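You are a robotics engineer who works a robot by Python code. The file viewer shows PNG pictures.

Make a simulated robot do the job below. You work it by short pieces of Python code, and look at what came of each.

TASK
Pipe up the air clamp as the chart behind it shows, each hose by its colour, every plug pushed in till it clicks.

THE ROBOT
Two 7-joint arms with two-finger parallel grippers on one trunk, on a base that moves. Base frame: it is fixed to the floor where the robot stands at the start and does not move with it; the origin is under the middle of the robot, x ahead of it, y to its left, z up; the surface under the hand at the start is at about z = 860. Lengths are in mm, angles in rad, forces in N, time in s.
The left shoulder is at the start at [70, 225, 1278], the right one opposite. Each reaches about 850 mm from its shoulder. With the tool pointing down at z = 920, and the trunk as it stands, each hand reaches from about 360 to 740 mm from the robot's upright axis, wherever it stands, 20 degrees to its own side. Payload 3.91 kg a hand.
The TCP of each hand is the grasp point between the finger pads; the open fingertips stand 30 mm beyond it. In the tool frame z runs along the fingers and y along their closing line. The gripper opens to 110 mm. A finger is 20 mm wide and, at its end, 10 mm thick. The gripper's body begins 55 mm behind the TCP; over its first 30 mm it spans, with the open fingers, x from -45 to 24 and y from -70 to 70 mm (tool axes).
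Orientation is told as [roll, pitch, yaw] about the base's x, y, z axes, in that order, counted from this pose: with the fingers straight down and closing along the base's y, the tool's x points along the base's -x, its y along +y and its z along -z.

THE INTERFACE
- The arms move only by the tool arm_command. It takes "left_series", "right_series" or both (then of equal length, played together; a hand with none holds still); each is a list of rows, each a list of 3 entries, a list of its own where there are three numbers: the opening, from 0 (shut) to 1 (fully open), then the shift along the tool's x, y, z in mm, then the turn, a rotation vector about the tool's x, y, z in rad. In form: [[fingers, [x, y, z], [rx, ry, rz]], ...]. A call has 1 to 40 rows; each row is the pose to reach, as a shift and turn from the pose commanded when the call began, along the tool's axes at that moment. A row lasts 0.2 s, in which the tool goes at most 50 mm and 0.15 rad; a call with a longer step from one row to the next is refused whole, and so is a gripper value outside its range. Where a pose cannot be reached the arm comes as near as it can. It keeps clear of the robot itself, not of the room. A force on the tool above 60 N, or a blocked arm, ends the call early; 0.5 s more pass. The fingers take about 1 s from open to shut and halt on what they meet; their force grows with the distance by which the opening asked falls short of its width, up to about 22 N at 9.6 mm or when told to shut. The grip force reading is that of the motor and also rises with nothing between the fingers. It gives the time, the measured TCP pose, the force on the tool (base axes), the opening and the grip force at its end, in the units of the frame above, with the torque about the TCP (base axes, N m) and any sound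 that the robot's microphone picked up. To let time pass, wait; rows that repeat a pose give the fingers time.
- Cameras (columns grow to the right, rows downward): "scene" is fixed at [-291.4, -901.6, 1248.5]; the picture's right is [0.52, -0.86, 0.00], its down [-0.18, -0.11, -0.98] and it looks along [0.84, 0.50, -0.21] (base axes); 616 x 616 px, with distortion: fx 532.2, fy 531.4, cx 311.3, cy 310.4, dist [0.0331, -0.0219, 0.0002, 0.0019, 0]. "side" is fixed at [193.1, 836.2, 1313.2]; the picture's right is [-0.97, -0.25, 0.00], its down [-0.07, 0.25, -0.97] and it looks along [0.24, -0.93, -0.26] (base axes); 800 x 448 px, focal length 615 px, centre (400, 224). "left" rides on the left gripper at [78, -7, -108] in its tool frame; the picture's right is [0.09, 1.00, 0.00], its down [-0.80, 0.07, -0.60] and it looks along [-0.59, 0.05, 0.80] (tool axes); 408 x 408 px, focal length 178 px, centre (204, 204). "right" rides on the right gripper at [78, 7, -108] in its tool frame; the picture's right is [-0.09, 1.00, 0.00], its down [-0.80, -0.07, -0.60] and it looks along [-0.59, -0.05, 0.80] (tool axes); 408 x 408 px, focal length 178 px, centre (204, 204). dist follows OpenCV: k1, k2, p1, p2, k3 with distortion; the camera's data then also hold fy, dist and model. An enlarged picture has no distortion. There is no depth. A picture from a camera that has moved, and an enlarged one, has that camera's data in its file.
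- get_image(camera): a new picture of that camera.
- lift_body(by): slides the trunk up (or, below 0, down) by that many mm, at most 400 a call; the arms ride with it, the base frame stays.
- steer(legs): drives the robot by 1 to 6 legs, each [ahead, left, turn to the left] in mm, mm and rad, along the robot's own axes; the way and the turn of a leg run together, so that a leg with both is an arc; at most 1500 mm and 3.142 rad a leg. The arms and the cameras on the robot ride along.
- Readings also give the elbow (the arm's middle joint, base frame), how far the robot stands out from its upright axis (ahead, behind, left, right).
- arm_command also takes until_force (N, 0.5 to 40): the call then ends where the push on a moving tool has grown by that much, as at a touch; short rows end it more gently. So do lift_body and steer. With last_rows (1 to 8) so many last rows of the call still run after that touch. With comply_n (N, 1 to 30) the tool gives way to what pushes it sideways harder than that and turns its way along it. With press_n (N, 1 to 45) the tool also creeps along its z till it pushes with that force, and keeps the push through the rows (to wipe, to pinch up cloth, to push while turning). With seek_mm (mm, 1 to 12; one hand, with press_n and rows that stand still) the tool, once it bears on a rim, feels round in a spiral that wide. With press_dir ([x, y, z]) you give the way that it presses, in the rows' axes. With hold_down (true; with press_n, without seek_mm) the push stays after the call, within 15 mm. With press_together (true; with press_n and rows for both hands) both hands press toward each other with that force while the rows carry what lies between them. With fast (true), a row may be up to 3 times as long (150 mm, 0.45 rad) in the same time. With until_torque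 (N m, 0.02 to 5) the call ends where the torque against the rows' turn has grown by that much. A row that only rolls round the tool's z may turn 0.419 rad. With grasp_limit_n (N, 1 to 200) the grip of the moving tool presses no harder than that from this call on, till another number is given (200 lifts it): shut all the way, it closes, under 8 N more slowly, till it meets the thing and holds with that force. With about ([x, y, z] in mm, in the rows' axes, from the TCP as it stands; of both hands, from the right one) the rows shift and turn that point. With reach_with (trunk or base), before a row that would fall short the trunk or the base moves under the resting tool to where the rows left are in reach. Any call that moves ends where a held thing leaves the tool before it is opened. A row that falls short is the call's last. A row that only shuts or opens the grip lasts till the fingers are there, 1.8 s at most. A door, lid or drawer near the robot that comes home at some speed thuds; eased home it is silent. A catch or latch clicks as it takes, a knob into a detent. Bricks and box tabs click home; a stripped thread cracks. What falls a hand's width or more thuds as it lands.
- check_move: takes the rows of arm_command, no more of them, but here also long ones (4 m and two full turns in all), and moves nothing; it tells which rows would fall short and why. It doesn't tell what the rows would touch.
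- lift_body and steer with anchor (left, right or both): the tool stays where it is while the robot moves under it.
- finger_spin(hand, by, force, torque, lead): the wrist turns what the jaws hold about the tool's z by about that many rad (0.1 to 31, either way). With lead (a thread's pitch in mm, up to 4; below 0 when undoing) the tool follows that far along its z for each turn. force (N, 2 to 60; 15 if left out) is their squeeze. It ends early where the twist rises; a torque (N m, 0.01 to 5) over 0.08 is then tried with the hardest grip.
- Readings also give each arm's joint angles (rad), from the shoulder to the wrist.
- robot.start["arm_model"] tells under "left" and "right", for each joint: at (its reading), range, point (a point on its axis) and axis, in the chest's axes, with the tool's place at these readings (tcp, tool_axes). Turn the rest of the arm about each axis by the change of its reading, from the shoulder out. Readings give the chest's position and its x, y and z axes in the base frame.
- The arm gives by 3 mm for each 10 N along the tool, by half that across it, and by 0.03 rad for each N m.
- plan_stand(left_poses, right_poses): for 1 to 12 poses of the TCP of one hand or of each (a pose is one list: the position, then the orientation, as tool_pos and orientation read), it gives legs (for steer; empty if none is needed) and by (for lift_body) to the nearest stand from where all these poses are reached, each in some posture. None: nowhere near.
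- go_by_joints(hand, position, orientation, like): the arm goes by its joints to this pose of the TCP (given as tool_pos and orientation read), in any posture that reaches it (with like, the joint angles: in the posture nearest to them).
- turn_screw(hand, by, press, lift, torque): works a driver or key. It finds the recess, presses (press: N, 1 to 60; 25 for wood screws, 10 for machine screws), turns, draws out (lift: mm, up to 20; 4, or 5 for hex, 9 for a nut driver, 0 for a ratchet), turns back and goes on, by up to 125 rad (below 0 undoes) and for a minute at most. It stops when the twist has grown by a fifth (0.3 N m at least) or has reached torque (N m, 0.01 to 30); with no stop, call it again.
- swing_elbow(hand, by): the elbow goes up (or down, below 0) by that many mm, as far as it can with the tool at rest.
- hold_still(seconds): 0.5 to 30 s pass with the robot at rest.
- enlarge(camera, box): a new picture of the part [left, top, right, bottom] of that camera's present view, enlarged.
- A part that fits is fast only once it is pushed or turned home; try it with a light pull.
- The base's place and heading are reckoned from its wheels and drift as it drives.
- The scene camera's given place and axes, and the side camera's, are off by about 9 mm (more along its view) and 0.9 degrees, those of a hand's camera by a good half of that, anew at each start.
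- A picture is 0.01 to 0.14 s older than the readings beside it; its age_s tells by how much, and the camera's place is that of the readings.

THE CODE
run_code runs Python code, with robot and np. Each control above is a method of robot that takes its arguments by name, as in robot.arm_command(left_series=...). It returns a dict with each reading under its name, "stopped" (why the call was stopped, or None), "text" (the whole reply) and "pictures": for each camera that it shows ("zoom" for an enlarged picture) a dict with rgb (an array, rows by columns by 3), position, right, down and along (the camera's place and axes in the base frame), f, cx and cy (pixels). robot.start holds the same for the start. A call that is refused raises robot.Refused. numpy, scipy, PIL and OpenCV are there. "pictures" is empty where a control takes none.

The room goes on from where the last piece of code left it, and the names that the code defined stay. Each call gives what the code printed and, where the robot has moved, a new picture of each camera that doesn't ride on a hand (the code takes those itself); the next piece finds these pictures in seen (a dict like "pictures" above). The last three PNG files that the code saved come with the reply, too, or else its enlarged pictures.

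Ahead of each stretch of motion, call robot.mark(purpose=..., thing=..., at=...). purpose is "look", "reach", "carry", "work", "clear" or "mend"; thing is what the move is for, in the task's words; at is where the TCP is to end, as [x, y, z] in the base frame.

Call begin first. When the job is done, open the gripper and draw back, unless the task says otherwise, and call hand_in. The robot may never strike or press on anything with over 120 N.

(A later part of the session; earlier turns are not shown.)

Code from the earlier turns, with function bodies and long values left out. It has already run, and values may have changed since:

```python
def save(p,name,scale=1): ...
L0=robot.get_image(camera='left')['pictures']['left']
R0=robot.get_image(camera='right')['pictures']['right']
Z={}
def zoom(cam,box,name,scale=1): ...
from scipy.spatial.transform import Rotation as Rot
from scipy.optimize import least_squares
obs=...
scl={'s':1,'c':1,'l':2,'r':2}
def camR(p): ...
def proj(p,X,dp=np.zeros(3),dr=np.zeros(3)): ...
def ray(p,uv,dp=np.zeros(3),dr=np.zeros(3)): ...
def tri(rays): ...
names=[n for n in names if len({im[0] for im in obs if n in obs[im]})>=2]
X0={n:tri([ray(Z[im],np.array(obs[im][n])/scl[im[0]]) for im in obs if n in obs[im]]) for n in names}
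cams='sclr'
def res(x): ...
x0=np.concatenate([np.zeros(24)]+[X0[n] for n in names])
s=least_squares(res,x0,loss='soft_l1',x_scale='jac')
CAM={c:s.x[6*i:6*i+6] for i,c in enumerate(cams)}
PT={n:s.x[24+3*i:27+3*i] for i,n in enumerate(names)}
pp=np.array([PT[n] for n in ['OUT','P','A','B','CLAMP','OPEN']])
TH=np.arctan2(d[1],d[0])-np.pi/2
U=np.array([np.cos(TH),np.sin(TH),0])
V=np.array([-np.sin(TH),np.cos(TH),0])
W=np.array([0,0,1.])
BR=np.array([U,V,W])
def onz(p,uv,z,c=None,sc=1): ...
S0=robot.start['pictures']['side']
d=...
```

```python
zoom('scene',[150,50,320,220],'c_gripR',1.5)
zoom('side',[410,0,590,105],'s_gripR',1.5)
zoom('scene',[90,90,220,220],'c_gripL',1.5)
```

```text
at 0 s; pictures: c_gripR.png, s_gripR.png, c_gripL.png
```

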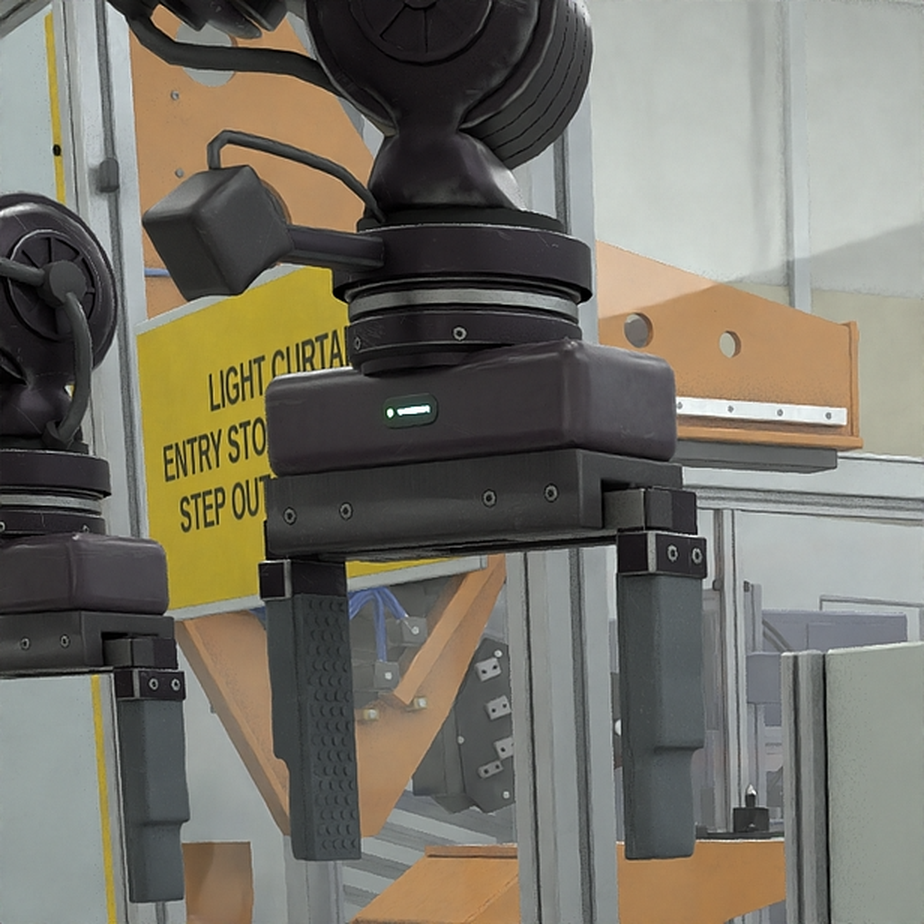

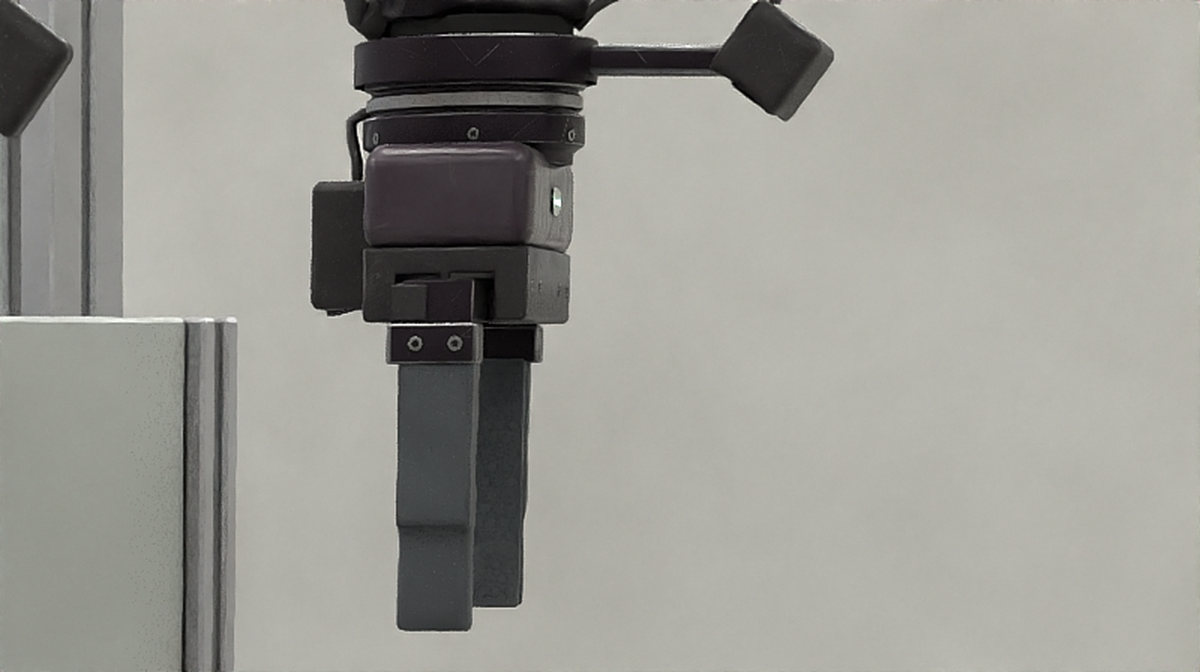

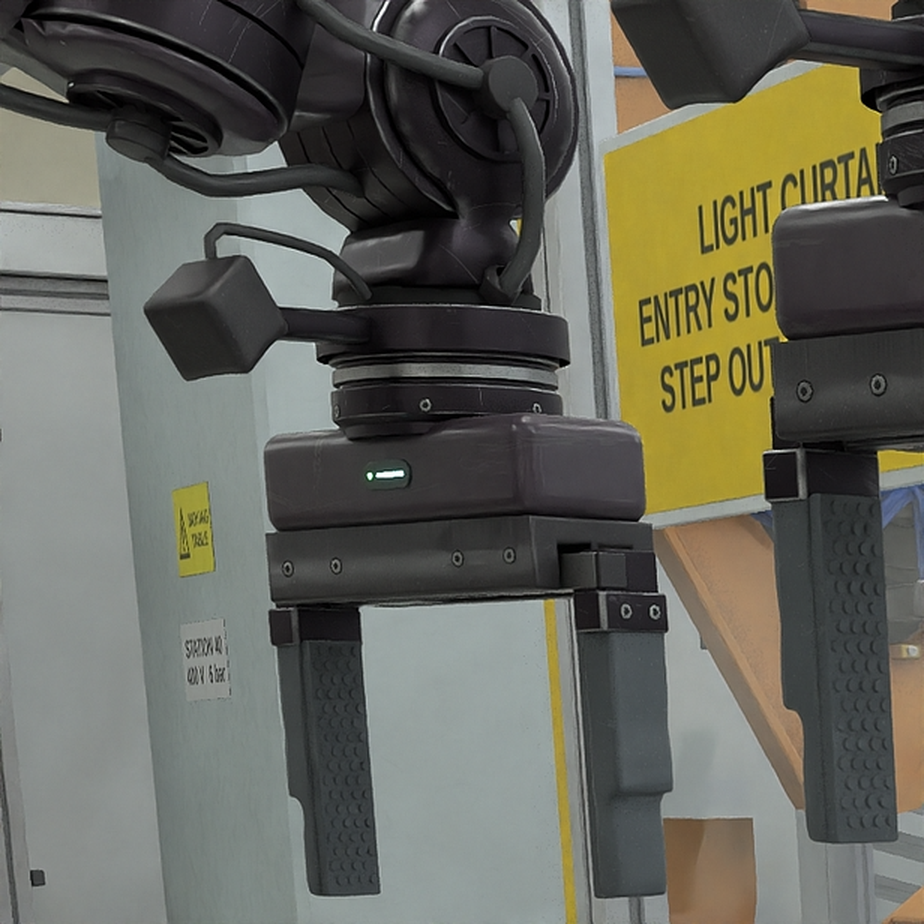

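```python
R0m=np.diag([-1.,1,-1])
def ori2R(o): return Rot.from_euler('xyz',o).as_matrix()@R0m
def R2ori(R): return Rot.from_matrix(R@R0m).as_euler('xyz')
st=robot.start
TP0={h:(np.array(st[h+'_tool_pos']),ori2R(st[h+'_orientation'])) for h in ['left','right']}
for h,p in (('left',L0),('right',R0)):
    t,R=TP0[h]; print(h,R.T@(p['position']-t)); print(np.round(camR(p)@R,4).tolist())
zoom('left',[110,120,310,320],'l_fing',3)
zoom('right',[100,120,300,320],'r_fing',3)
for h,n in (('left','l_fing'),('right','r_fing')):
    t,R=TP0[h]
    print(h,[(q,3*proj(Z[n],t+R@np.array(q))) for q in [(10,-55,30),(-10,-55,30),(10,55,30),(-10,55,30),(10,-65,30),(10,65,30)]])
```

```text
left [  77.63   -7.63 -109.44]
[[0.0857, 0.9964, 0.0012], [-0.8009, 0.0696, -0.5948], [-0.5926, 0.05, 0.8039]]
right [  77.52    6.72 -108.63]
[[-0.0874, 0.9962, 0.0009], [-0.8003, -0.0697, -0.5955], [-0.5931, -0.0528, 0.8034]]
left [((10, -55, 30), array([192.27, 281.68])), ((-10, -55, 30), array([208.84, 406.37])), ((10, 55, 30), array([972.47, 343.46])), ((-10, 55, 30), array([933.18, 459.66])), ((10, -65, 30), array([118.49, 275.84])), ((10, 65, 30), array([1040.67,  348.85]))]
right [((10, -55, 30), array([247.16, 344.08])), ((-10, -55, 30), array([286.29, 460.6 ])), ((10, 55, 30), array([1031.56,  281.49])), ((-10, 55, 30), array([1014.22,  406.84])), ((10, -65, 30), array([178.76, 349.54])), ((10, 65, 30), array([1105.91,  275.56]))]
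at 0 s; pictures: l_fing.png, r_fing.png
```

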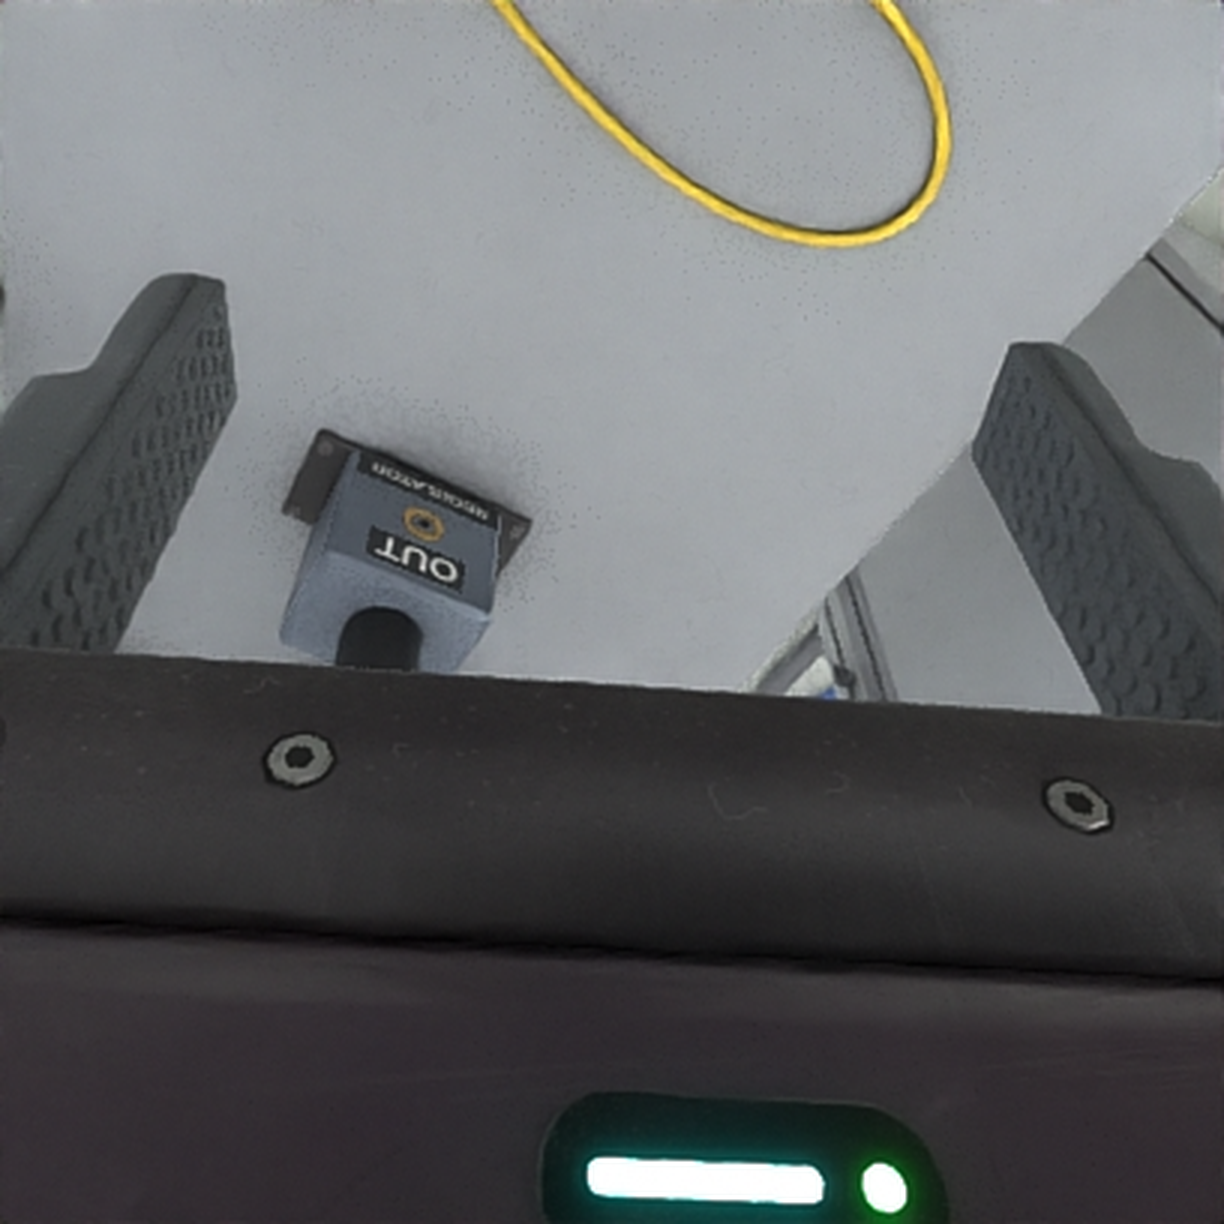

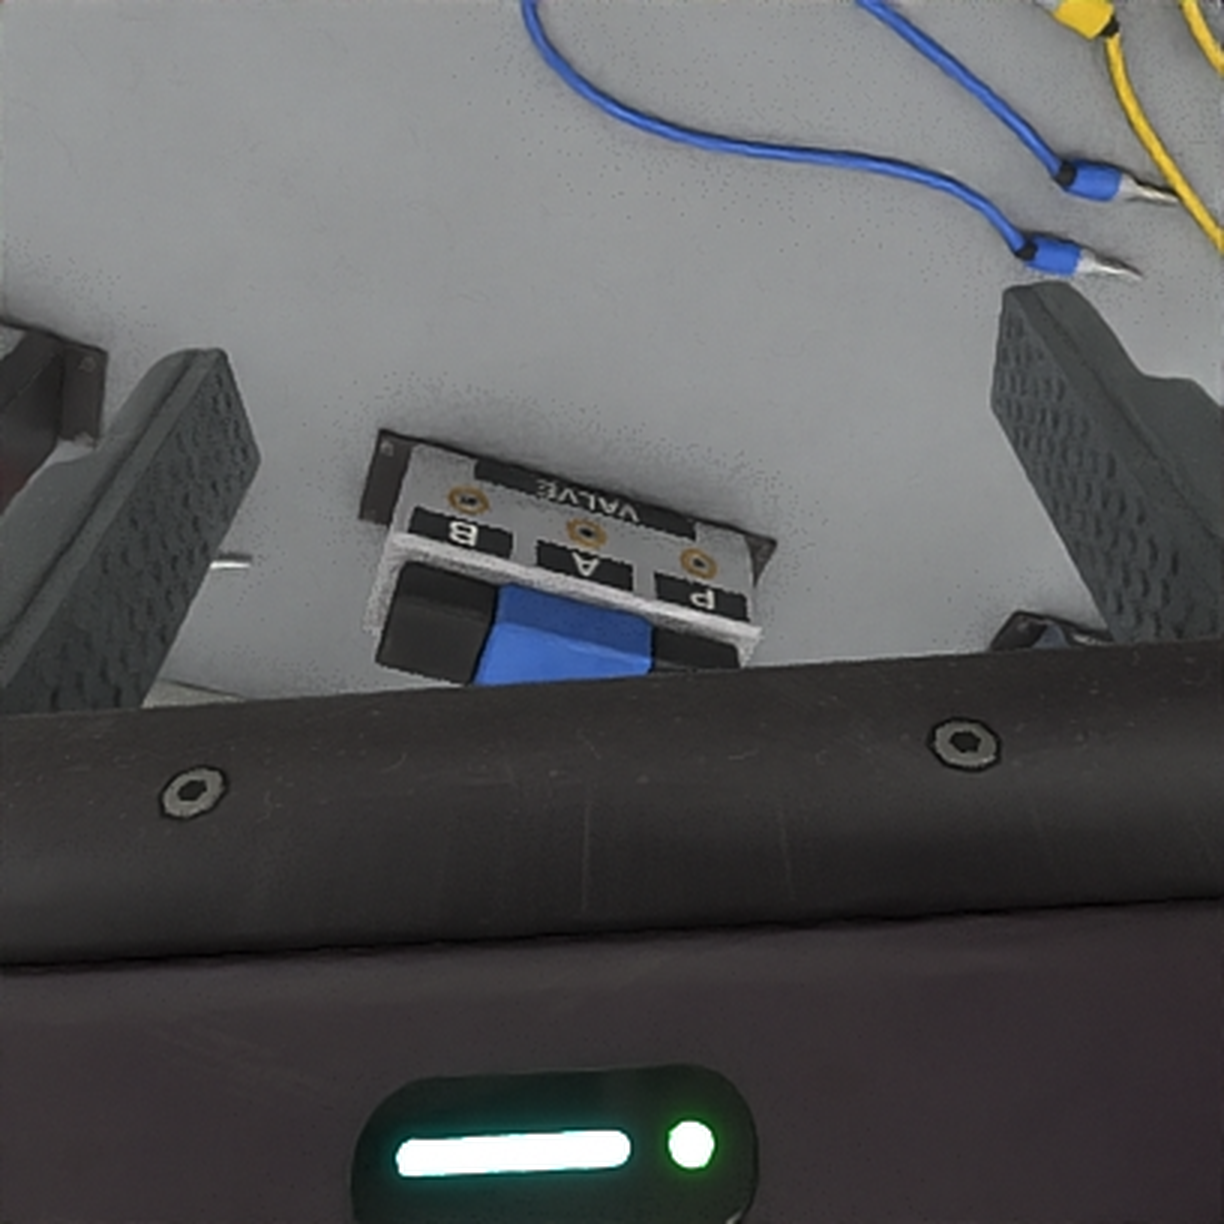

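```python
# camera corrections in the camera's own frame
def cpose(p,c):
    Rm=camR(p); Rm=Rot.from_matrix(Rm).as_matrix()
    return p['position']+Rm.T@c[:3], Rot.from_rotvec(c[3:6]).as_matrix()@Rm
def proj2(p,X,c):
    o,Rm=cpose(p,c); q=(np.atleast_2d(X)-o)@Rm.T
    return np.squeeze(np.stack([p['cx']+p['f']*q[:,0]/q[:,2],p['cy']+p['f']*q[:,1]/q[:,2]],1))
def ray2(p,uv,c):
    o,Rm=cpose(p,c); d=Rm.T@np.array([(uv[0]-p['cx'])/p['f'],(uv[1]-p['cy'])/p['f'],1]); return o,d/np.linalg.norm(d)
known=[
('l_fing',3,'left',[((10,-55,30),(223,278)),((-10,-55,30),(238,400)),((10,55,30),(1011,343)),((-10,55,30),(971,455))]),
('r_fing',3,'right',[((10,-55,30),(221,348)),((-10,-55,30),(262,462)),((10,55,30),(1004,288)),((-10,55,30),(991,408))]),
('c_gripR',1.5,'right',[((10,-65,30),(655,860)),((-10,-65,30),(694,857)),((10,-55,30),(626,859)),((10,65,30),(293,859)),((-10,55,30),(361,859))]),
('s_gripR',1.5,'right',[((-10,65,30),(398,629)),((10,55,30),(471,628)),((10,-55,30),(519,606))]),
('c_gripL',1.5,'left',[((10,-55,30),(594,897)),((-10,-65,30),(666,895)),((10,65,30),(310,894)),((-10,55,30),(381,894))]),
('s_grip',1,'left',[((-10,65,30),(263,406)),((10,55,30),(312,405)),((-10,-55,30),(353,380)),((10,-65,30),(397,379))]),
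]
def res(x,verbose=False):
    r=[]
    C={c:x[6*i:6*i+6] for i,c in enumerate(cams)}
    P={n:x[24+3*i:27+3*i] for i,n in enumerate(names)}
    for im in obs:
        for n,uv in obs[im].items():
            if n in P:
                sg=3 if n[0] in 'by' else 1.5
                r+=list((proj2(Z[im],P[n],C[im[0]])*scl[im[0]]-uv)/sg)
    for im,sc,h,lst in known:
        t,R=TP0[h]
        for q,uv in lst:
            X=t+R@np.array(q); mm=np.linalg.norm(X-Z[im]['position'])/Z[im]['f']/sc
            e=(proj2(Z[im],X,C[im[0]])*sc-uv)*mm
            if verbose: print(im,q,e)
            r+=list(e/1.0)
    zs=np.array([P[n][2] for n in ['OUT','P','A','B','CLAMP','OPEN']]); r+=list((zs-zs.mean())/0.3)
    for c in cams:
        k=1 if c in 'sc' else 0.55
        r+=list(C[c][:3]/(6*k))+list(C[c][3:]/(0.01*k))
    return np.array(r)
s=least_squares(res,x0,loss='soft_l1',f_scale=2,x_scale='jac')
CC={c:s.x[6*i:6*i+6] for i,c in enumerate(cams)}
PT={n:s.x[24+3*i:27+3*i] for i,n in enumerate(names)}
res(s.x,True)
for c in cams: print(c,CC[c][:3],np.degrees(CC[c][3:]))
pp=np.array([PT[n] for n in ['OUT','P','A','B','CLAMP','OPEN']])
d=np.linalg.svd(pp-pp.mean(0))[2][0]; d*=np.sign(d[1])
TH=np.arctan2(d[1],d[0])-np.pi/2
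U=np.array([np.cos(TH),np.sin(TH),0]);V=np.array([-np.sin(TH),np.cos(TH),0]);BR=np.array([U,V,W])
print(np.degrees(TH))
for n in names: print(n,PT[n],BR@PT[n])
```

```text
l_fing (10, -55, 30) [0.51 0.  ]
l_fing (-10, -55, 30) [0.53 0.4 ]
l_fing (10, 55, 30) [-0.38 -0.72]
l_fing (-10, 55, 30) [-0.71 -0.04]
r_fing (10, -55, 30) [ 0.7 -0.1]
r_fing (-10, -55, 30) [0.5  0.17]
r_fing (10, 55, 30) [-0.72 -0.32]
r_fing (-10, 55, 30) [-1.11  0.21]
c_gripR (10, -65, 30) [-0.54 -0.5 ]
c_gripR (-10, -65, 30) [ 0.62 -0.15]
c_gripR (10, -55, 30) [-0.81 -0.21]
c_gripR (10, 65, 30) [-0.32  0.03]
c_gripR (-10, 55, 30) [ 0.98 -0.46]
s_gripR (-10, 65, 30) [0.25 0.  ]
s_gripR (10, 55, 30) [ 0.79 -0.23]
s_gripR (10, -55, 30) [ 0.03 -0.26]
c_gripL (10, -55, 30) [-0.45  0.07]
c_gripL (-10, -65, 30) [ 0.83 -0.03]
c_gripL (10, 65, 30) [-0.9   0.31]
c_gripL (-10, 55, 30) [ 0.39 -0.39]
s_grip (-10, 65, 30) [-0.28  0.27]
s_grip (10, 55, 30) [ 1.04 -0.01]
s_grip (-10, -55, 30) [-0.88  0.12]
s_grip (10, -65, 30) [-0.14 -0.03]
s [3.33 1.83 9.72] [ 0.14  0.1  -0.46]
c [ -0.09   2.53 -11.94] [-0.3   0.93 -0.76]
l [-4.02 -0.98  0.25] [ 0.56  0.31 -0.06]
r [ 1.97  0.77 -1.88] [-0.34 -0.59 -0.09]
-24.32056980274087
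A [ 619.83 -417.3   909.26] [ 736.69 -124.99  909.26]
B [ 592.83 -476.55  909.19] [ 736.49 -190.1   909.19]
CLAMP [ 483.67 -718.11  909.27] [ 736.49 -455.19  909.27]
OPEN [ 442.52 -809.57  909.28] [ 736.67 -555.48  909.28]
OUT [763.81 -98.44 909.13] [736.57 224.86 909.13]
P [ 646.44 -358.28  909.23] [736.63 -60.25 909.23]
b1b [ 495.06 -190.11  868.26] [529.42  30.64 868.26]
b1t [ 515.65 -126.31  866.47] [521.91  97.26 866.47]
b2b [ 457.68 -177.26  869.59] [490.06  26.96 869.59]
b2t [ 478.89 -113.56  864.47] [483.16  93.74 864.47]
cs_bl [ 562.27 -690.18  867.15] [ 796.62 -397.36  867.15]
cs_fl [ 517.6  -669.25  867.68] [ 747.29 -396.69  867.68]
cs_fr [ 427.59 -867.2   867.9 ] [ 746.79 -614.14  867.9 ]
rs_br [ 794.24 -176.54  867.34] [796.46 166.22 867.34]
rs_fl [798.15 -49.75 867.09] [747.81 283.38 867.09]
rs_fr [ 750.24 -156.41  867.14] [748.08 166.45 867.14]
vs_bl [ 720.65 -338.09  867.33] [795.93 -11.29 867.33]
vs_br [ 627.59 -545.16  867.66] [ 796.42 -238.31  867.66]
vs_fl [ 676.18 -318.3   867.81] [747.26 -11.57 867.81]
vs_fr [ 582.88 -525.4   867.75] [ 747.53 -238.72  867.75]
y1b [ 396.94 -161.02  868.41] [428.02  16.74 868.41]
y1t [ 361.11 -217.7   865.09] [418.72 -49.66 865.09]
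y2b [ 363.05 -139.75  867.44] [388.38  22.17 867.44]
y2t [ 327.72 -196.58  866.75] [379.59 -44.16 866.75]
at 0 s; pictures: none, as the robot has not moved
```

```python
AM=st['arm_model']
def rodr(a,t):
    K=np.array([[0,-a[2],a[1]],[a[2],0,-a[0]],[-a[1],a[0],0]]);return np.eye(3)+np.sin(t)*K+(1-np.cos(t))*K@K
MD={h:dict(at=np.array(AM[h]['at']),rng=np.array(AM[h]['range']),pt=np.array(AM[h]['point']),ax=np.array([np.array(a)/np.linalg.norm(a) for a in AM[h]['axis']]),tcp=np.array(AM[h]['tcp']),R=Rot.from_matrix(np.array(AM[h]['tool_axes']).T).as_matrix()) for h in AM}
def fk(h,q):
    m=MD[h];R=np.eye(3);t=np.zeros(3);ps=[];axs=[]
    for i in range(7):
        ps.append(R@m['pt'][i]+t);axs.append(R@m['ax'][i])
        Ri=rodr(m['ax'][i],q[i]-m['at'][i]); t=t+R@(m['pt'][i]-Ri@m['pt'][i]);R=R@Ri
    return R@m['tcp']+t,R@m['R'],np.array(ps),np.array(axs)
def ik(h,p,R,q0,it=60,nul=0.15):
    m=MD[h];q=np.array(q0,float);lo,hi=m['rng'].T;mid=(lo+hi)/2;hw=(hi-lo)/2
    for k in range(it):
        t,Rc,ps,axs=fk(h,q)
        e=np.r_[(p-t)/300,Rot.from_matrix(R@Rc.T).as_rotvec()]
        J=np.vstack([np.cross(axs,t-ps).T/300,axs.T])
        Ji=J.T@np.linalg.inv(J@J.T+1e-3*np.eye(6))
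        g=-((q-mid)/hw)**5*nul*(k<it-6)*3
        dq=Ji@e+(np.eye(7)-Ji@J)@g
        dq*=min(1,0.4/np.abs(dq).max()); q=np.clip(q+dq,lo,hi)
    t,Rc,ps,axs=fk(h,q)
    err=np.linalg.norm(p-t)+300*np.linalg.norm(Rot.from_matrix(R@Rc.T).as_rotvec())
    return q,err,np.minimum(q-lo,hi-q).min(),ps
Rz=lambda a:rodr([0,0,1],a)
Ry=lambda a:rodr([0,1,0],a)
def gR(head,tilt): return Rz(np.radians(head))@Ry(-np.radians(tilt))@R0m   # bench frame
def gpose(c,head,tilt,dz=20):
    R=gR(head,tilt); return np.array(c,float)-dz*R[:,2],R
T=20
poses=dict(b1=gpose((527,50,869),96,T),b2=gpose((488,46,869),96,T),y1=gpose((425,-2,869),-98,T),y2=gpose((386,3,869),-98,T),
 r1=gpose((830,-359,869),112,5),r2=gpose((866,-342,869),107,T))
for n in ['OUT','P','A','B','CLAMP','OPEN']: poses[n]=gpose(BR@PT[n]-[20,0,0],0,T)
def tochest(stand,p,R):
    Rs=Rz(np.radians(stand[2])); o=np.array([stand[0],stand[1],0])+Rs@np.array([7,-3,stand[3]])
    return Rs.T@(p-o),Rs.T@R
def follow(h,stand,seq,q0,n=8):
    q=q0;t,R,_,_=fk(h,q);out=[]
    for nm in seq:
        p1,R1=tochest(stand,*poses[nm]);rv=Rot.from_matrix(R1@R.T).as_rotvec()
        for s_ in np.linspace(0,1,n+1)[1:]:
            q,e,mg,ps=ik(h,t+(p1-t)*s_,Rot.from_rotvec(rv*s_).as_matrix()@R,q,it=12 if s_<1 else 30)
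        t,R=p1,R1; out.append((nm,e,mg,q,ps[3]))
    return out
for stand in [(150,-150,24.3,1278.7),(180,-180,10,1200)]:
    print(stand)
    for h in ['left','right']:
        for nm in poses:
            o=follow(h,stand,[nm],MD[h]['at'])[0]; print(h,o[0],round(o[1]),round(o[2],2),o[3],o[4].round())
```

```text
(150, -150, 24.3, 1278.7)
left b1 0 0.16 [ 1.66 -0.12 -2.17  1.51 -1.3   0.04 -1.85] [362. 174.  16.]
left b2 0 0.18 [ 1.69 -0.1  -2.18  1.67 -1.29  0.01 -1.72] [362. 182.  25.]
left y1 663 0.0 [ 2.54 -0.4  -2.57  1.99  0.89  0.51 -3.  ] [234. 101. 215.]
left y2 667 0.0 [ 2.54 -0.4  -2.57  2.12  0.8   0.42 -3.  ] [233. 101. 215.]
left r1 620 0.0 [ 1.61 -0.35 -2.57  0.48  0.03  0.97 -0.52] [344. 113.  -4.]
left r2 711 0.01 [ 1.68 -0.33 -2.56  0.43  0.02  1.15 -0.58] [347. 121.  14.]
left OUT 425 0.0 [ 2.09 -0.06 -2.57  1.35  0.03  0.51 -3.  ] [333. 198. 135.]
left P 118 0.0 [ 1.96 -0.4  -2.57  1.19 -0.35  0.35 -3.  ] [324. 100.  87.]
left A 212 0.0 [ 1.91 -0.4  -2.57  1.11 -0.46  0.35 -3.  ] [328. 100.  77.]
left B 312 0.0 [ 1.86 -0.4  -2.5   1.01 -0.59  0.35 -3.  ] [331.  99.  62.]
left CLAMP 766 0.0 [ 1.62 -0.4  -2.31  0.66 -1.04  0.24 -3.  ] [337.  97.   1.]
left OPEN 934 0.0 [ 1.54 -0.4  -2.25  0.57 -1.19  0.18 -3.  ] [336.  96. -20.]
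right b1 273 0.0 [-1.15  2.57  0.84  1.93 -0.52 -0.11  1.84] [ 308. -373.   95.]
right b2 286 0.0 [-1.15  2.57  0.87  2.02 -0.54 -0.2   1.91] [ 308. -373.   96.]
right y1 912 0.0 [-1.15  2.57  1.2   2.   -1.47 -0.01  3.  ] [ 308. -370.  102.]
right y2 948 0.0 [-1.15  2.57  1.22  2.07 -1.47 -0.01  3.  ] [ 308. -370.  102.]
right r1 76 0.0 [-1.15  2.44  0.18  1.19 -0.41  0.67  0.75] [ 286. -412.   78.]
right r2 210 0.0 [-1.15  2.41  0.18  0.94 -0.02  0.97  1.02] [ 280. -420.   76.]
right OUT 579 0.0 [-1.15  2.57  1.27  1.29 -1.31 -0.2   3.  ] [ 307. -370.  103.]
right P 202 0.0 [-1.15  2.57  0.99  1.7  -1.09 -0.23  3.  ] [ 308. -372.   98.]
right A 130 0.0 [-1.15  2.57  0.84  1.81 -0.98 -0.24  3.  ] [ 308. -373.   95.]
right B 37 0.0 [-1.15  2.39  0.7   1.92 -0.89 -0.27  3.  ] [ 280. -419.   80.]
right CLAMP 0 0.57 [ 0.48  1.78 -1.    1.94 -0.75 -0.21  2.19] [  55. -520.   46.]
right OPEN 0 0.68 [ 0.66  1.88 -1.29  1.78 -0.62 -0.01  1.99] [  25. -514.   63.]
(180, -180, 10, 1200)
left b1 0 0.2 [ 1.98  0.3  -2.25  2.05 -1.27  0.12 -1.6 ] [338. 302. 106.]
left b2 0 0.21 [ 2.    0.3  -2.25  2.19 -1.26  0.09 -1.48] [335. 303. 110.]
left y1 583 0.0 [ 2.74 -0.4  -2.57  2.51  0.55  0.17 -3.  ] [188. 101. 244.]
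left y2 579 0.0 [ 2.74 -0.39 -2.57  2.51  0.58  0.14 -3.  ] [187. 103. 245.]
left r1 384 0.0 [ 1.71 -0.34 -2.57  0.43  0.02  1.19 -0.57] [345. 118.  23.]
left r2 471 0.01 [ 1.78 -0.31 -2.56  0.43  0.01  1.35 -0.65] [345. 124.  43.]
left OUT 455 0.0 [ 2.47  0.49 -2.57  1.75 -0.32  0.49 -3.  ] [246. 360. 201.]
left P 63 0.0 [ 2.3  -0.12 -2.57  1.74 -0.38  0.22 -3.  ] [299. 182. 185.]
left A 10 0.0 [ 2.24 -0.21 -2.5   1.64 -0.5   0.25 -3.  ] [304. 154. 169.]
left B 4 0.0 [ 2.17 -0.32 -2.38  1.49 -0.63  0.29 -3.  ] [306. 121. 147.]
left CLAMP 460 0.0 [ 1.92 -0.4  -2.32  0.76 -0.93  0.5  -3.  ] [325.  97.  80.]
left OPEN 657 0.0 [ 1.91 -0.4  -2.44  0.66 -0.87  0.62 -2.82] [326.  98.  78.]
right b1 401 0.0 [-1.15  2.57  1.15  1.93 -0.73 -0.01  1.9 ] [ 308. -371.  101.]
right b2 406 0.0 [-1.15  2.57  1.17  2.03 -0.76 -0.09  1.99] [ 308. -370.  101.]
right y1 912 0.0 [-1.15  2.57  1.37  2.11 -1.47  0.02  3.  ] [ 307. -369.  105.]
right y2 947 0.0 [-1.15  2.57  1.39  2.19 -1.47  0.02  3.  ] [ 307. -369.  105.]
right r1 101 0.0 [-1.15  2.57  0.55  1.17 -0.79  0.68  0.62] [ 308. -377.   91.]
right r2 172 0.0 [-1.15  2.57  0.37  0.96 -0.26  1.02  0.97] [ 307. -380.   89.]
right OUT 689 0.0 [-1.15  2.57  1.41  1.43 -1.43 -0.16  3.  ] [ 307. -369.  106.]
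right P 305 0.0 [-1.15  2.57  1.27  1.66 -1.3  -0.15  3.  ] [ 307. -370.  103.]
right A 207 0.0 [-1.15  2.57  1.2   1.74 -1.24 -0.15  3.  ] [ 308. -370.  102.]
right B 100 0.0 [-1.15  2.57  1.1   1.83 -1.17 -0.14  3.  ] [ 308. -371.  100.]
right CLAMP 0 0.48 [-0.65  2.03  0.36  2.03 -0.9  -0.1   2.48] [ 164. -489.  100.]
right OPEN 0 0.5 [-0.18  1.79 -0.06  1.9  -0.97 -0.06  2.12] [  97. -516.   60.]
at 0 s; pictures: none, as the robot has not moved
```

```python
def gR(head,tilt): return Rz(np.radians(head))@Ry(-np.radians(tilt))@np.diag([1.,-1,-1])   # tool x toward the pin
def mkposes(T):
    ps=dict(b1=gpose((527,50,869),96,T),b2=gpose((488,46,869),96,T),y1=gpose((425,-2,869),-98,T),y2=gpose((386,3,869),-98,T),
     r1=gpose((830,-359,869),112,3),r2=gpose((866,-342,869),107,T))
    for n in ['OUT','P','A','B','CLAMP','OPEN']: ps[n]=gpose(BR@PT[n]-[20,0,0],0,T)
    return ps
poses=mkposes(15)
seed=np.array([0.6,0.8,-0.6,1.5,-0.5,0.5,0])
for stand in [(150,-150,24.3,1278.7),(170,-150,15,1278.7),(200,-160,10,1278.7)]:
    print(stand)
    for h in ['left','right']:
        for nm in poses:
            q,e,mg,ps=ik(h,*tochest(stand,*poses[nm]),seed); 
            if e<60: print(h,nm,round(e),round(mg,2),q,ps[3].round())
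```

```text
(150, -150, 24.3, 1278.7)
left b1 0 0.19 [ 1.64 -0.02 -2.11  1.55 -1.28 -0.    1.25] [366. 204.  11.]
left b2 0 0.21 [ 1.66  0.01 -2.13  1.72 -1.26 -0.04  1.37] [366. 214.  18.]
left y1 0 0.07 [-0.19  0.02 -0.59  2.06  0.5  -1.94  1.12] [  27.  221. -298.]
left y2 0 0.09 [-0.3   0.1  -0.6   2.18  0.53 -1.92  1.1 ] [  -5.  245. -291.]
left OUT 0 0.34 [ 1.43  0.27 -1.67  0.87 -1.13 -0.06 -1.4 ] [357. 289. -42.]
left P 0 0.15 [ 1.37 -0.25 -1.6   0.8  -1.23 -0.3  -0.99] [346. 132. -57.]
left A 30 0.0 [ 1.02 -0.4  -0.9   0.64 -1.15 -1.08 -1.5 ] [ 303.   96. -129.]
right b1 0 0.4 [ 1.34  0.37 -1.76  1.71 -1.06 -0.26 -1.56] [ 345. -313.  -67.]
right b2 0 0.39 [ 1.33  0.35 -1.77  1.8  -1.07 -0.32 -1.46] [ 346. -307.  -70.]
right y1 0 0.19 [ 1.6  -0.13 -2.05  1.64 -1.28  0.17  2.31] [ 361. -166.   -0.]
right y2 0 0.18 [ 1.57 -0.2  -2.02  1.67 -1.29  0.16  2.41] [ 357. -145.   -7.]
right r1 0 0.12 [ 1.62  0.9  -2.2   1.05 -1.04  0.36 -2.88] [ 265. -448.   -1.]
right r2 0 0.17 [ 1.56  0.73 -2.4   0.71 -0.82  0.84 -2.76] [ 298. -414.  -16.]
right P 0 0.25 [ 1.58  0.5  -1.9   1.54 -1.22 -0.24 -0.11] [ 339. -349.   -2.]
right A 0 0.24 [ 1.56  0.72 -1.87  1.7  -1.22 -0.3  -0.18] [ 304. -406.   -7.]
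right B 0 0.24 [ 1.5   0.95 -1.79  1.82 -1.23 -0.36 -0.3 ] [ 257. -454.  -17.]
right CLAMP 0 0.58 [ 0.39  1.73 -0.84  1.88 -0.89 -0.14 -0.95] [  66. -521.   36.]
right OPEN 0 0.69 [ 0.34  1.88 -1.    1.72 -0.66  0.08 -1.1 ] [  51. -514.   75.]
(170, -150, 15, 1278.7)
left b1 0 0.2 [ 1.67  0.2  -2.15  1.8  -1.26 -0.06  1.41] [363. 271.  19.]
left b2 0 0.21 [ 1.68  0.21 -2.17  1.93 -1.25 -0.1   1.53] [362. 275.  22.]
left y1 0 0.32 [ 1.3   0.78 -1.82  2.19 -1.09 -0.26 -2.24] [283. 425. -66.]
left y2 0 0.21 [ 1.21  0.87 -1.79  2.3  -1.11 -0.35 -2.24] [260. 444. -78.]
left OUT 0 0.34 [ 1.43  0.66 -1.66  1.26 -1.12 -0.14 -1.25] [313. 396. -36.]
left P 0 0.29 [ 1.49  0.05 -1.79  1.23 -1.18 -0.21 -0.66] [366. 223. -27.]
left A 0 0.25 [ 1.46 -0.14 -1.76  1.08 -1.22 -0.23 -0.63] [358. 167. -35.]
left B 0 0.06 [ 1.35 -0.35 -1.6   0.81 -1.29 -0.38 -0.74] [335. 107. -60.]
right b1 0 0.4 [ 1.35  0.14 -1.78  1.6  -1.07 -0.22 -1.59] [ 358. -246.  -67.]
right b2 0 0.39 [ 1.34  0.13 -1.8   1.7  -1.08 -0.29 -1.48] [ 358. -241.  -70.]
right y1 0 0.07 [ 1.57 -0.33 -2.03  1.52 -1.32  0.18  2.24] [ 344. -108.   -9.]
right y2 0 0.01 [ 1.54 -0.39 -2.    1.54 -1.34  0.16  2.33] [336. -90. -16.]
right r1 0 0.18 [ 1.62  0.65 -2.26  1.   -1.    0.42 -2.82] [ 314. -393.    2.]
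right P 0 0.26 [ 1.58  0.25 -1.91  1.43 -1.21 -0.2  -0.13] [ 362. -279.   -1.]
right A 0 0.26 [ 1.58  0.47 -1.9   1.61 -1.2  -0.26 -0.17] [ 343. -341.   -2.]
right B 0 0.26 [ 1.55  0.69 -1.86  1.74 -1.21 -0.32 -0.28] [ 310. -399.   -9.]
right CLAMP 0 0.36 [ 0.95  1.46 -1.22  1.83 -1.11 -0.28 -1.  ] [ 114. -518.  -24.]
right OPEN 0 0.49 [ 0.64  1.61 -0.99  1.69 -0.97 -0.1  -1.23] [  77. -523.    5.]
(200, -160, 10, 1278.7)
left b1 0 0.19 [ 1.67  0.37 -2.18  1.99 -1.27 -0.15  1.51] [351. 321.  18.]
left b2 0 0.2 [ 1.67  0.37 -2.2   2.11 -1.27 -0.19  1.63] [352. 320.  18.]
left y1 0 0.18 [ 1.13  1.   -1.72  2.33 -1.11 -0.37 -2.27] [227. 469. -79.]
left y2 0 0.08 [ 0.99  1.09 -1.66  2.43 -1.12 -0.46 -2.3 ] [195. 485. -87.]
left OUT 0 0.34 [ 1.39  0.92 -1.62  1.5  -1.12 -0.19 -1.21] [260. 455. -36.]
left P 0 0.3 [ 1.54  0.26 -1.85  1.51 -1.16 -0.24 -0.5 ] [361. 285. -13.]
left A 0 0.28 [ 1.54  0.06 -1.85  1.39 -1.18 -0.22 -0.42] [366. 226. -13.]
left B 0 0.24 [ 1.51 -0.14 -1.82  1.2  -1.22 -0.21 -0.4 ] [359. 166. -23.]
right b1 0 0.38 [ 1.34 -0.01 -1.78  1.55 -1.09 -0.24 -1.57] [ 357. -199.  -72.]
right b2 0 0.37 [ 1.32 -0.03 -1.8   1.65 -1.1  -0.3  -1.47] [ 355. -194.  -77.]
right y1 47 0.0 [ 1.49 -0.4  -1.98  1.42 -1.4   0.14  2.2 ] [334. -88. -29.]
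right y2 55 0.0 [ 0.12 -0.19 -1.24  1.64  0.09 -2.01 -0.1 ] [ 107. -149. -288.]
right r1 0 0.23 [ 1.62  0.58 -2.22  1.08 -1.01  0.37 -2.77] [ 327. -373.    4.]
right r2 0 0.2 [ 1.57  0.44 -2.36  0.76 -0.82  0.78 -2.68] [ 343. -338.  -13.]
right P 0 0.25 [ 1.59  0.1  -1.92  1.41 -1.21 -0.18 -0.08] [ 367. -233.    1.]
right A 0 0.27 [ 1.6   0.31 -1.93  1.61 -1.2  -0.24 -0.1 ] [ 358. -296.    5.]
right B 0 0.27 [ 1.58  0.53 -1.9   1.75 -1.2  -0.3  -0.19] [ 334. -359.   -1.]
right CLAMP 0 0.32 [ 1.11  1.36 -1.37  1.9  -1.14 -0.33 -0.94] [ 140. -512.  -31.]
right OPEN 0 0.43 [ 0.8   1.53 -1.1   1.77 -1.04 -0.18 -1.21] [  93. -522.  -12.]
at 0 s; pictures: none, as the robot has not moved
```

```python
def b2w(p,R): return BR.T@p,BR.T@R
def plist(nm):
    p,R=b2w(*poses[nm]); return [float(x) for x in list(p)+list(R2ori(R))]
r=robot.plan_stand(left_poses=[plist(n) for n in ['b1','b2','P','OUT']],right_poses=[plist(n) for n in ['r1','r2','B','CLAMP','y1','y2','A','OPEN']])
print(r['text'] if r else r)
for stand in [(165,-140,22,1278.7),(175,-130,21,1278.7),(170,-135,24.3,1278.7)]:
    print(stand)
    for h,l in [('left',['b1','b2','P','OUT','A']),('right',['r1','r2','B','CLAMP','y1','y2','A','OPEN'])]:
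        for nm in l:
            q,e,mg,ps=ik(h,*tochest(stand,*poses[nm]),[1.5,.4,-1.9,1.5,-1.2,0,0]); 
            print(h,nm,round(e),round(mg,2),q,ps[3].round())
```

```text
legs: [[150.0, -225.0, 0.0]]
by: 0.0
(165, -140, 22, 1278.7)
left b1 0 0.2 [ 1.66  0.02 -2.13  1.65 -1.27 -0.01  1.34] [366. 215.  16.]
left b2 0 0.21 [ 1.68  0.04 -2.15  1.8  -1.25 -0.05  1.46] [366. 222.  21.]
left P 0 0.23 [ 1.42 -0.17 -1.71  0.99 -1.21 -0.24 -0.82] [355. 157. -44.]
left OUT 0 0.34 [ 1.44  0.41 -1.68  1.07 -1.12 -0.1  -1.3 ] [347. 328. -38.]
left A 0 0.04 [ 1.31 -0.37 -1.53  0.76 -1.27 -0.43 -0.92] [331. 101. -68.]
right r1 0 0.12 [ 1.62  0.9  -2.19  1.09 -1.05  0.33 -2.88] [ 266. -447.    0.]
right r2 0 0.19 [ 1.57  0.74 -2.37  0.77 -0.84  0.79 -2.77] [ 298. -414.  -12.]
right B 0 0.24 [ 1.51  0.92 -1.81  1.85 -1.23 -0.36 -0.29] [ 262. -450.  -16.]
right CLAMP 0 0.52 [ 0.75  1.69 -1.15  1.89 -0.95 -0.19 -1.  ] [  61. -523.   19.]
right y1 0 0.18 [ 1.59 -0.17 -2.04  1.67 -1.28  0.16  2.34] [ 359. -155.   -2.]
right y2 0 0.16 [ 1.56 -0.24 -2.02  1.69 -1.3   0.14  2.43] [ 353. -133.  -10.]
right A 0 0.24 [ 1.57  0.69 -1.88  1.74 -1.22 -0.31 -0.16] [ 309. -399.   -5.]
right OPEN 0 0.68 [ 0.67  1.82 -1.21  1.73 -0.78  0.02 -1.19] [  37. -518.   49.]
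(175, -130, 21, 1278.7)
left b1 0 0.2 [ 1.66  0.02 -2.13  1.7  -1.26 -0.02  1.4 ] [366. 215.  18.]
left b2 0 0.22 [ 1.68  0.03 -2.15  1.84 -1.25 -0.05  1.52] [366. 219.  23.]
left P 0 0.25 [ 1.45 -0.15 -1.74  1.06 -1.21 -0.23 -0.74] [357. 163. -39.]
left OUT 0 0.34 [ 1.44  0.46 -1.69  1.18 -1.12 -0.13 -1.24] [341. 344. -37.]
left A 0 0.06 [ 1.36 -0.34 -1.62  0.85 -1.27 -0.35 -0.8 ] [335. 108. -59.]
right r1 0 0.12 [ 1.62  0.92 -2.18  1.13 -1.05  0.31 -2.89] [ 261. -451.    1.]
right r2 0 0.21 [ 1.59  0.76 -2.35  0.82 -0.86  0.76 -2.79] [ 294. -419.   -9.]
right B 0 0.23 [ 1.5   0.94 -1.81  1.89 -1.23 -0.38 -0.29] [ 259. -453.  -16.]
right CLAMP 0 0.53 [ 0.74  1.7  -1.15  1.91 -0.93 -0.18 -1.01] [  58. -522.   22.]
right y1 0 0.18 [ 1.59 -0.18 -2.04  1.71 -1.28  0.14  2.37] [ 358. -152.   -3.]
right y2 0 0.15 [ 1.56 -0.25 -2.02  1.72 -1.3   0.13  2.46] [ 352. -131.  -11.]
right A 0 0.24 [ 1.57  0.7  -1.89  1.78 -1.22 -0.32 -0.15] [ 308. -402.   -4.]
right OPEN 0 0.69 [ 0.67  1.83 -1.21  1.73 -0.77  0.03 -1.21] [  35. -517.   52.]
(170, -135, 24.3, 1278.7)
left b1 0 0.2 [ 1.65 -0.04 -2.12  1.63 -1.27 -0.01  1.33] [365. 198.  14.]
left b2 0 0.21 [ 1.67 -0.02 -2.14  1.78 -1.26 -0.04  1.45] [365. 205.  21.]
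left P 0 0.17 [ 1.4  -0.23 -1.68  0.94 -1.22 -0.26 -0.86] [349. 138. -49.]
left OUT 0 0.34 [ 1.44  0.35 -1.69  1.05 -1.12 -0.1  -1.3 ] [352. 310. -39.]
left A 24 0.0 [ 1.23 -0.4  -1.37  0.69 -1.29 -0.6  -1.05] [321.  92. -86.]
right r1 0 0.1 [ 1.61  1.01 -2.14  1.15 -1.07  0.28 -2.9 ] [ 241. -467.   -2.]
right r2 0 0.19 [ 1.59  0.85 -2.33  0.85 -0.88  0.73 -2.82] [ 276. -437.   -8.]
right B 0 0.23 [ 1.48  1.01 -1.78  1.91 -1.24 -0.39 -0.28] [ 240. -467.  -18.]
right CLAMP 0 0.59 [ 0.69  1.78 -1.17  1.93 -0.86 -0.15 -0.98] [  43. -520.   41.]
right y1 0 0.19 [ 1.59 -0.12 -2.04  1.73 -1.27  0.14  2.39] [ 362. -169.   -2.]
right y2 0 0.18 [ 1.56 -0.2  -2.02  1.74 -1.29  0.13  2.48] [ 357. -146.  -10.]
right A 0 0.23 [ 1.56  0.78 -1.87  1.8  -1.23 -0.33 -0.14] [ 293. -419.   -6.]
right OPEN 0 0.67 [ 0.65  1.9  -1.28  1.75 -0.7   0.06 -1.17] [  23. -513.   67.]
at 0 s; pictures: scene, side
```

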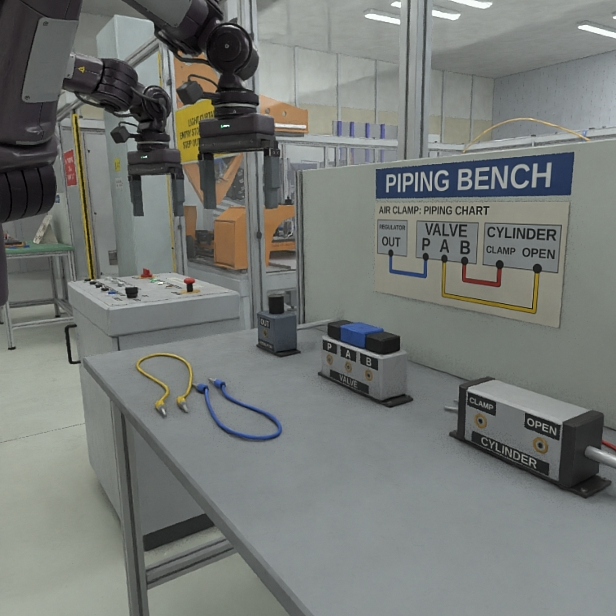

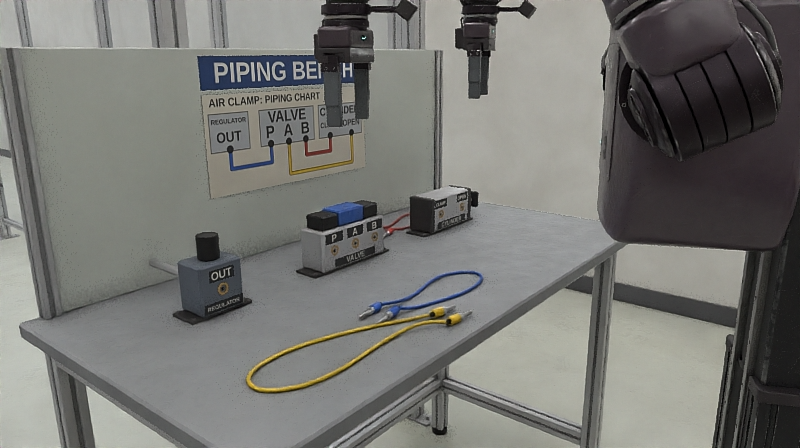

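```python
robot.mark(purpose='reach',thing='blue hose',at=[605,-265,1247])
S=robot.steer(legs=[[118,-208,-0.04]])
print(S['text'])
L1=robot.get_image(camera='left')['pictures']['left']
R1=robot.get_image(camera='right')['pictures']['right']
save(L1,'l.png',2);save(R1,'r.png',2)
```

```text
time: 2.3
left_tool_pos: [606.3, -268.0, 1245.9]
left_orientation: [0.005, 0.004, -0.046]
left_contact_force: [0.1, 0.7, 0.3]
left_ft_torque: [0.01, -0.02, -0.01]
left_grip_width: 109.8
left_gripper_force: 0.1
left_joint angles: [2.679, -0.157, -2.447, 1.436, -0.525, 1.206, -2.948]
left_elbow: [336.8, -52.4, 1536.1]
right_tool_pos: [447.5, -601.4, 1262.4]
right_orientation: [0.004, 0.005, -0.045]
right_contact_force: [-0.3, -0.7, -0.3]
right_ft_torque: [0.02, 0.01, 0.0]
right_grip_width: 110.2
right_gripper_force: 0.0
right_joint angles: [0.173, 2.421, 0.161, 2.007, -1.464, 0.906, 2.054]
right_elbow: [146.2, -633.3, 1503.5]
trunk travel left (down, up): [-773.0, 167.0]
robot x, y, heading: [114.5, -210.8, -0.045]
stands out: [540.0, 265.0, 284.0, 504.0]
chest position: [119.7, -213.7, 1278.4]
chest axes: [[0.999, -0.0449, -0.0041], [0.0449, 0.999, 0.0035], [0.0039, -0.0037, 1.0]]
at 2 s; pictures: scene, side, l.png, r.png
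```

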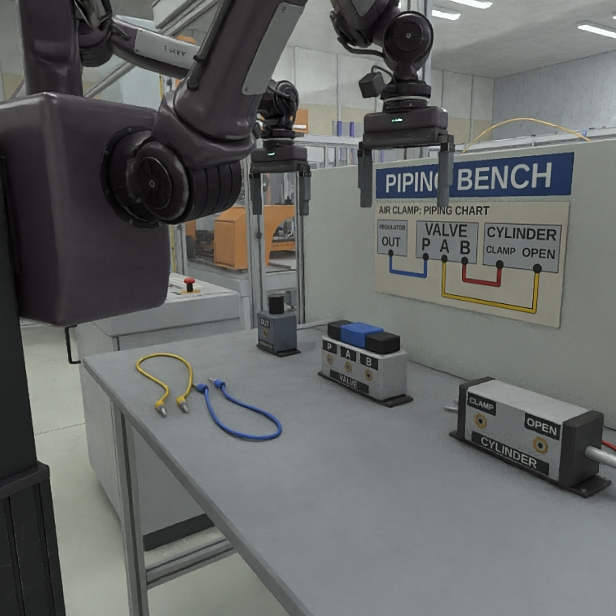

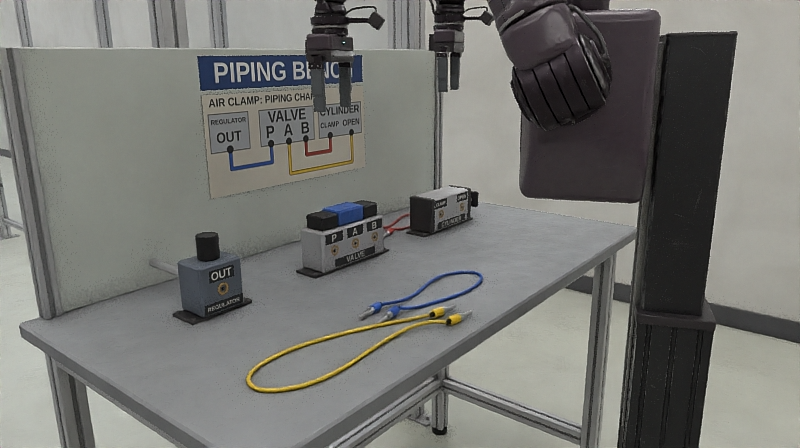

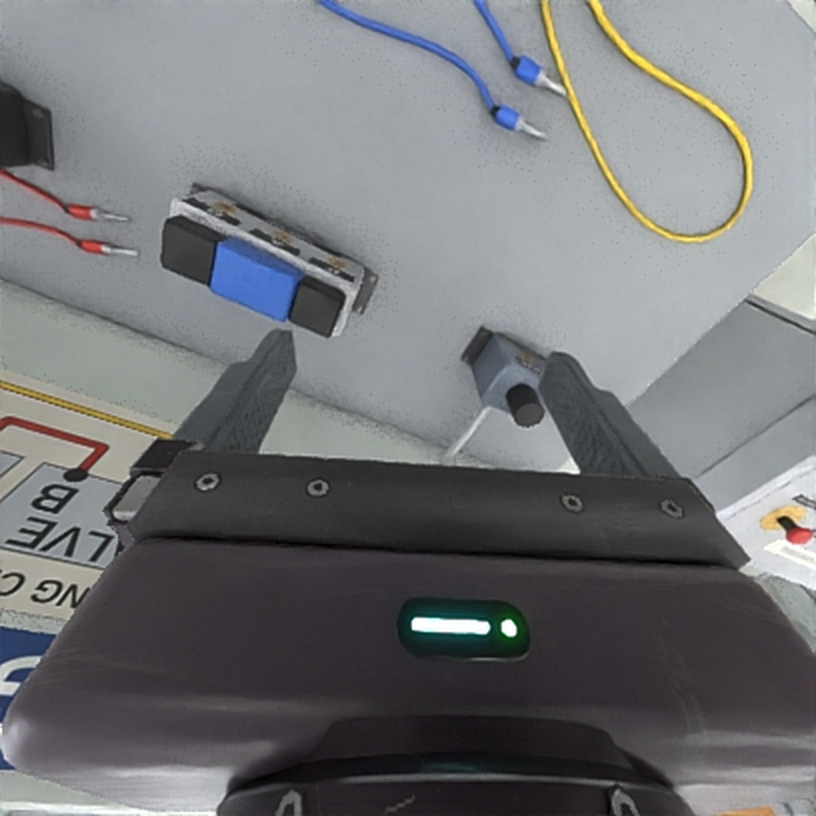

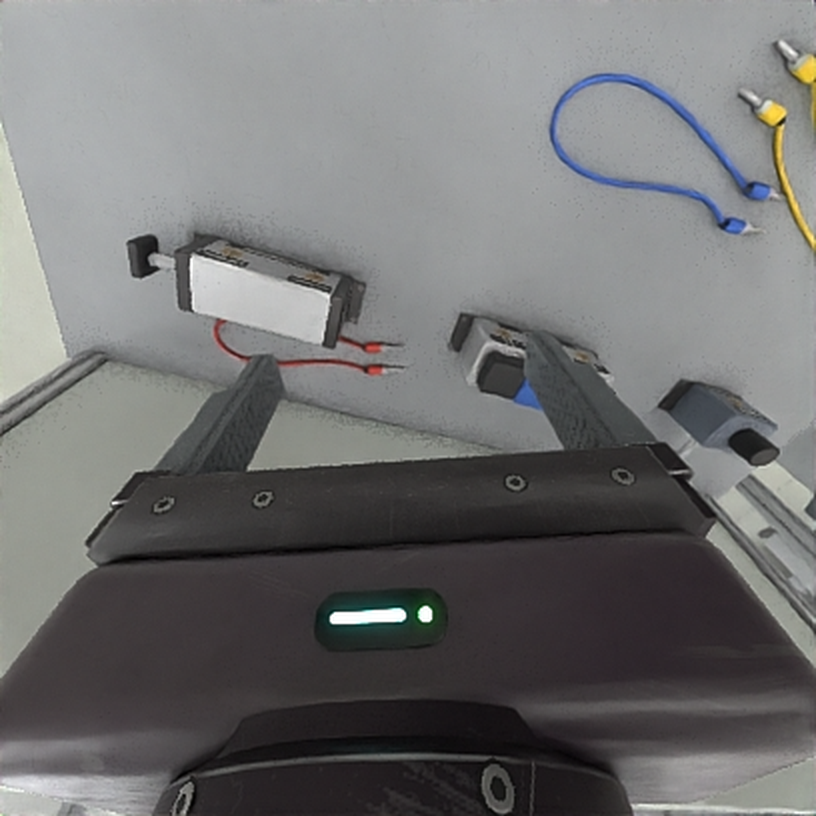

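```python
TP1={h:(np.array(S[h+'_tool_pos']),ori2R(S[h+'_orientation'])) for h in ['left','right']}
for h,p in (('left',L1),('right',R1)):
    t,R=TP1[h]; print(h,R.T@(p['position']-t)); print(np.round(camR(p)@R,4).tolist())
zoom('left',[0,40,110,150],'l1_red',2)
zoom('right',[160,125,245,210],'r1_red',2)
zoom('left',[225,10,295,80],'l1_plug',2)
```

```text
left [  76.69   -8.68 -108.14]
[[0.0891, 0.9961, -0.0001], [-0.8008, 0.0716, -0.5947], [-0.5923, 0.0531, 0.804]]
right [  78.66    8.03 -108.38]
[[-0.0879, 0.9962, -0.0012], [-0.8003, -0.0713, -0.5954], [-0.5932, -0.0515, 0.8034]]
at 2 s; pictures: l1_red.png, r1_red.png, l1_plug.png
```

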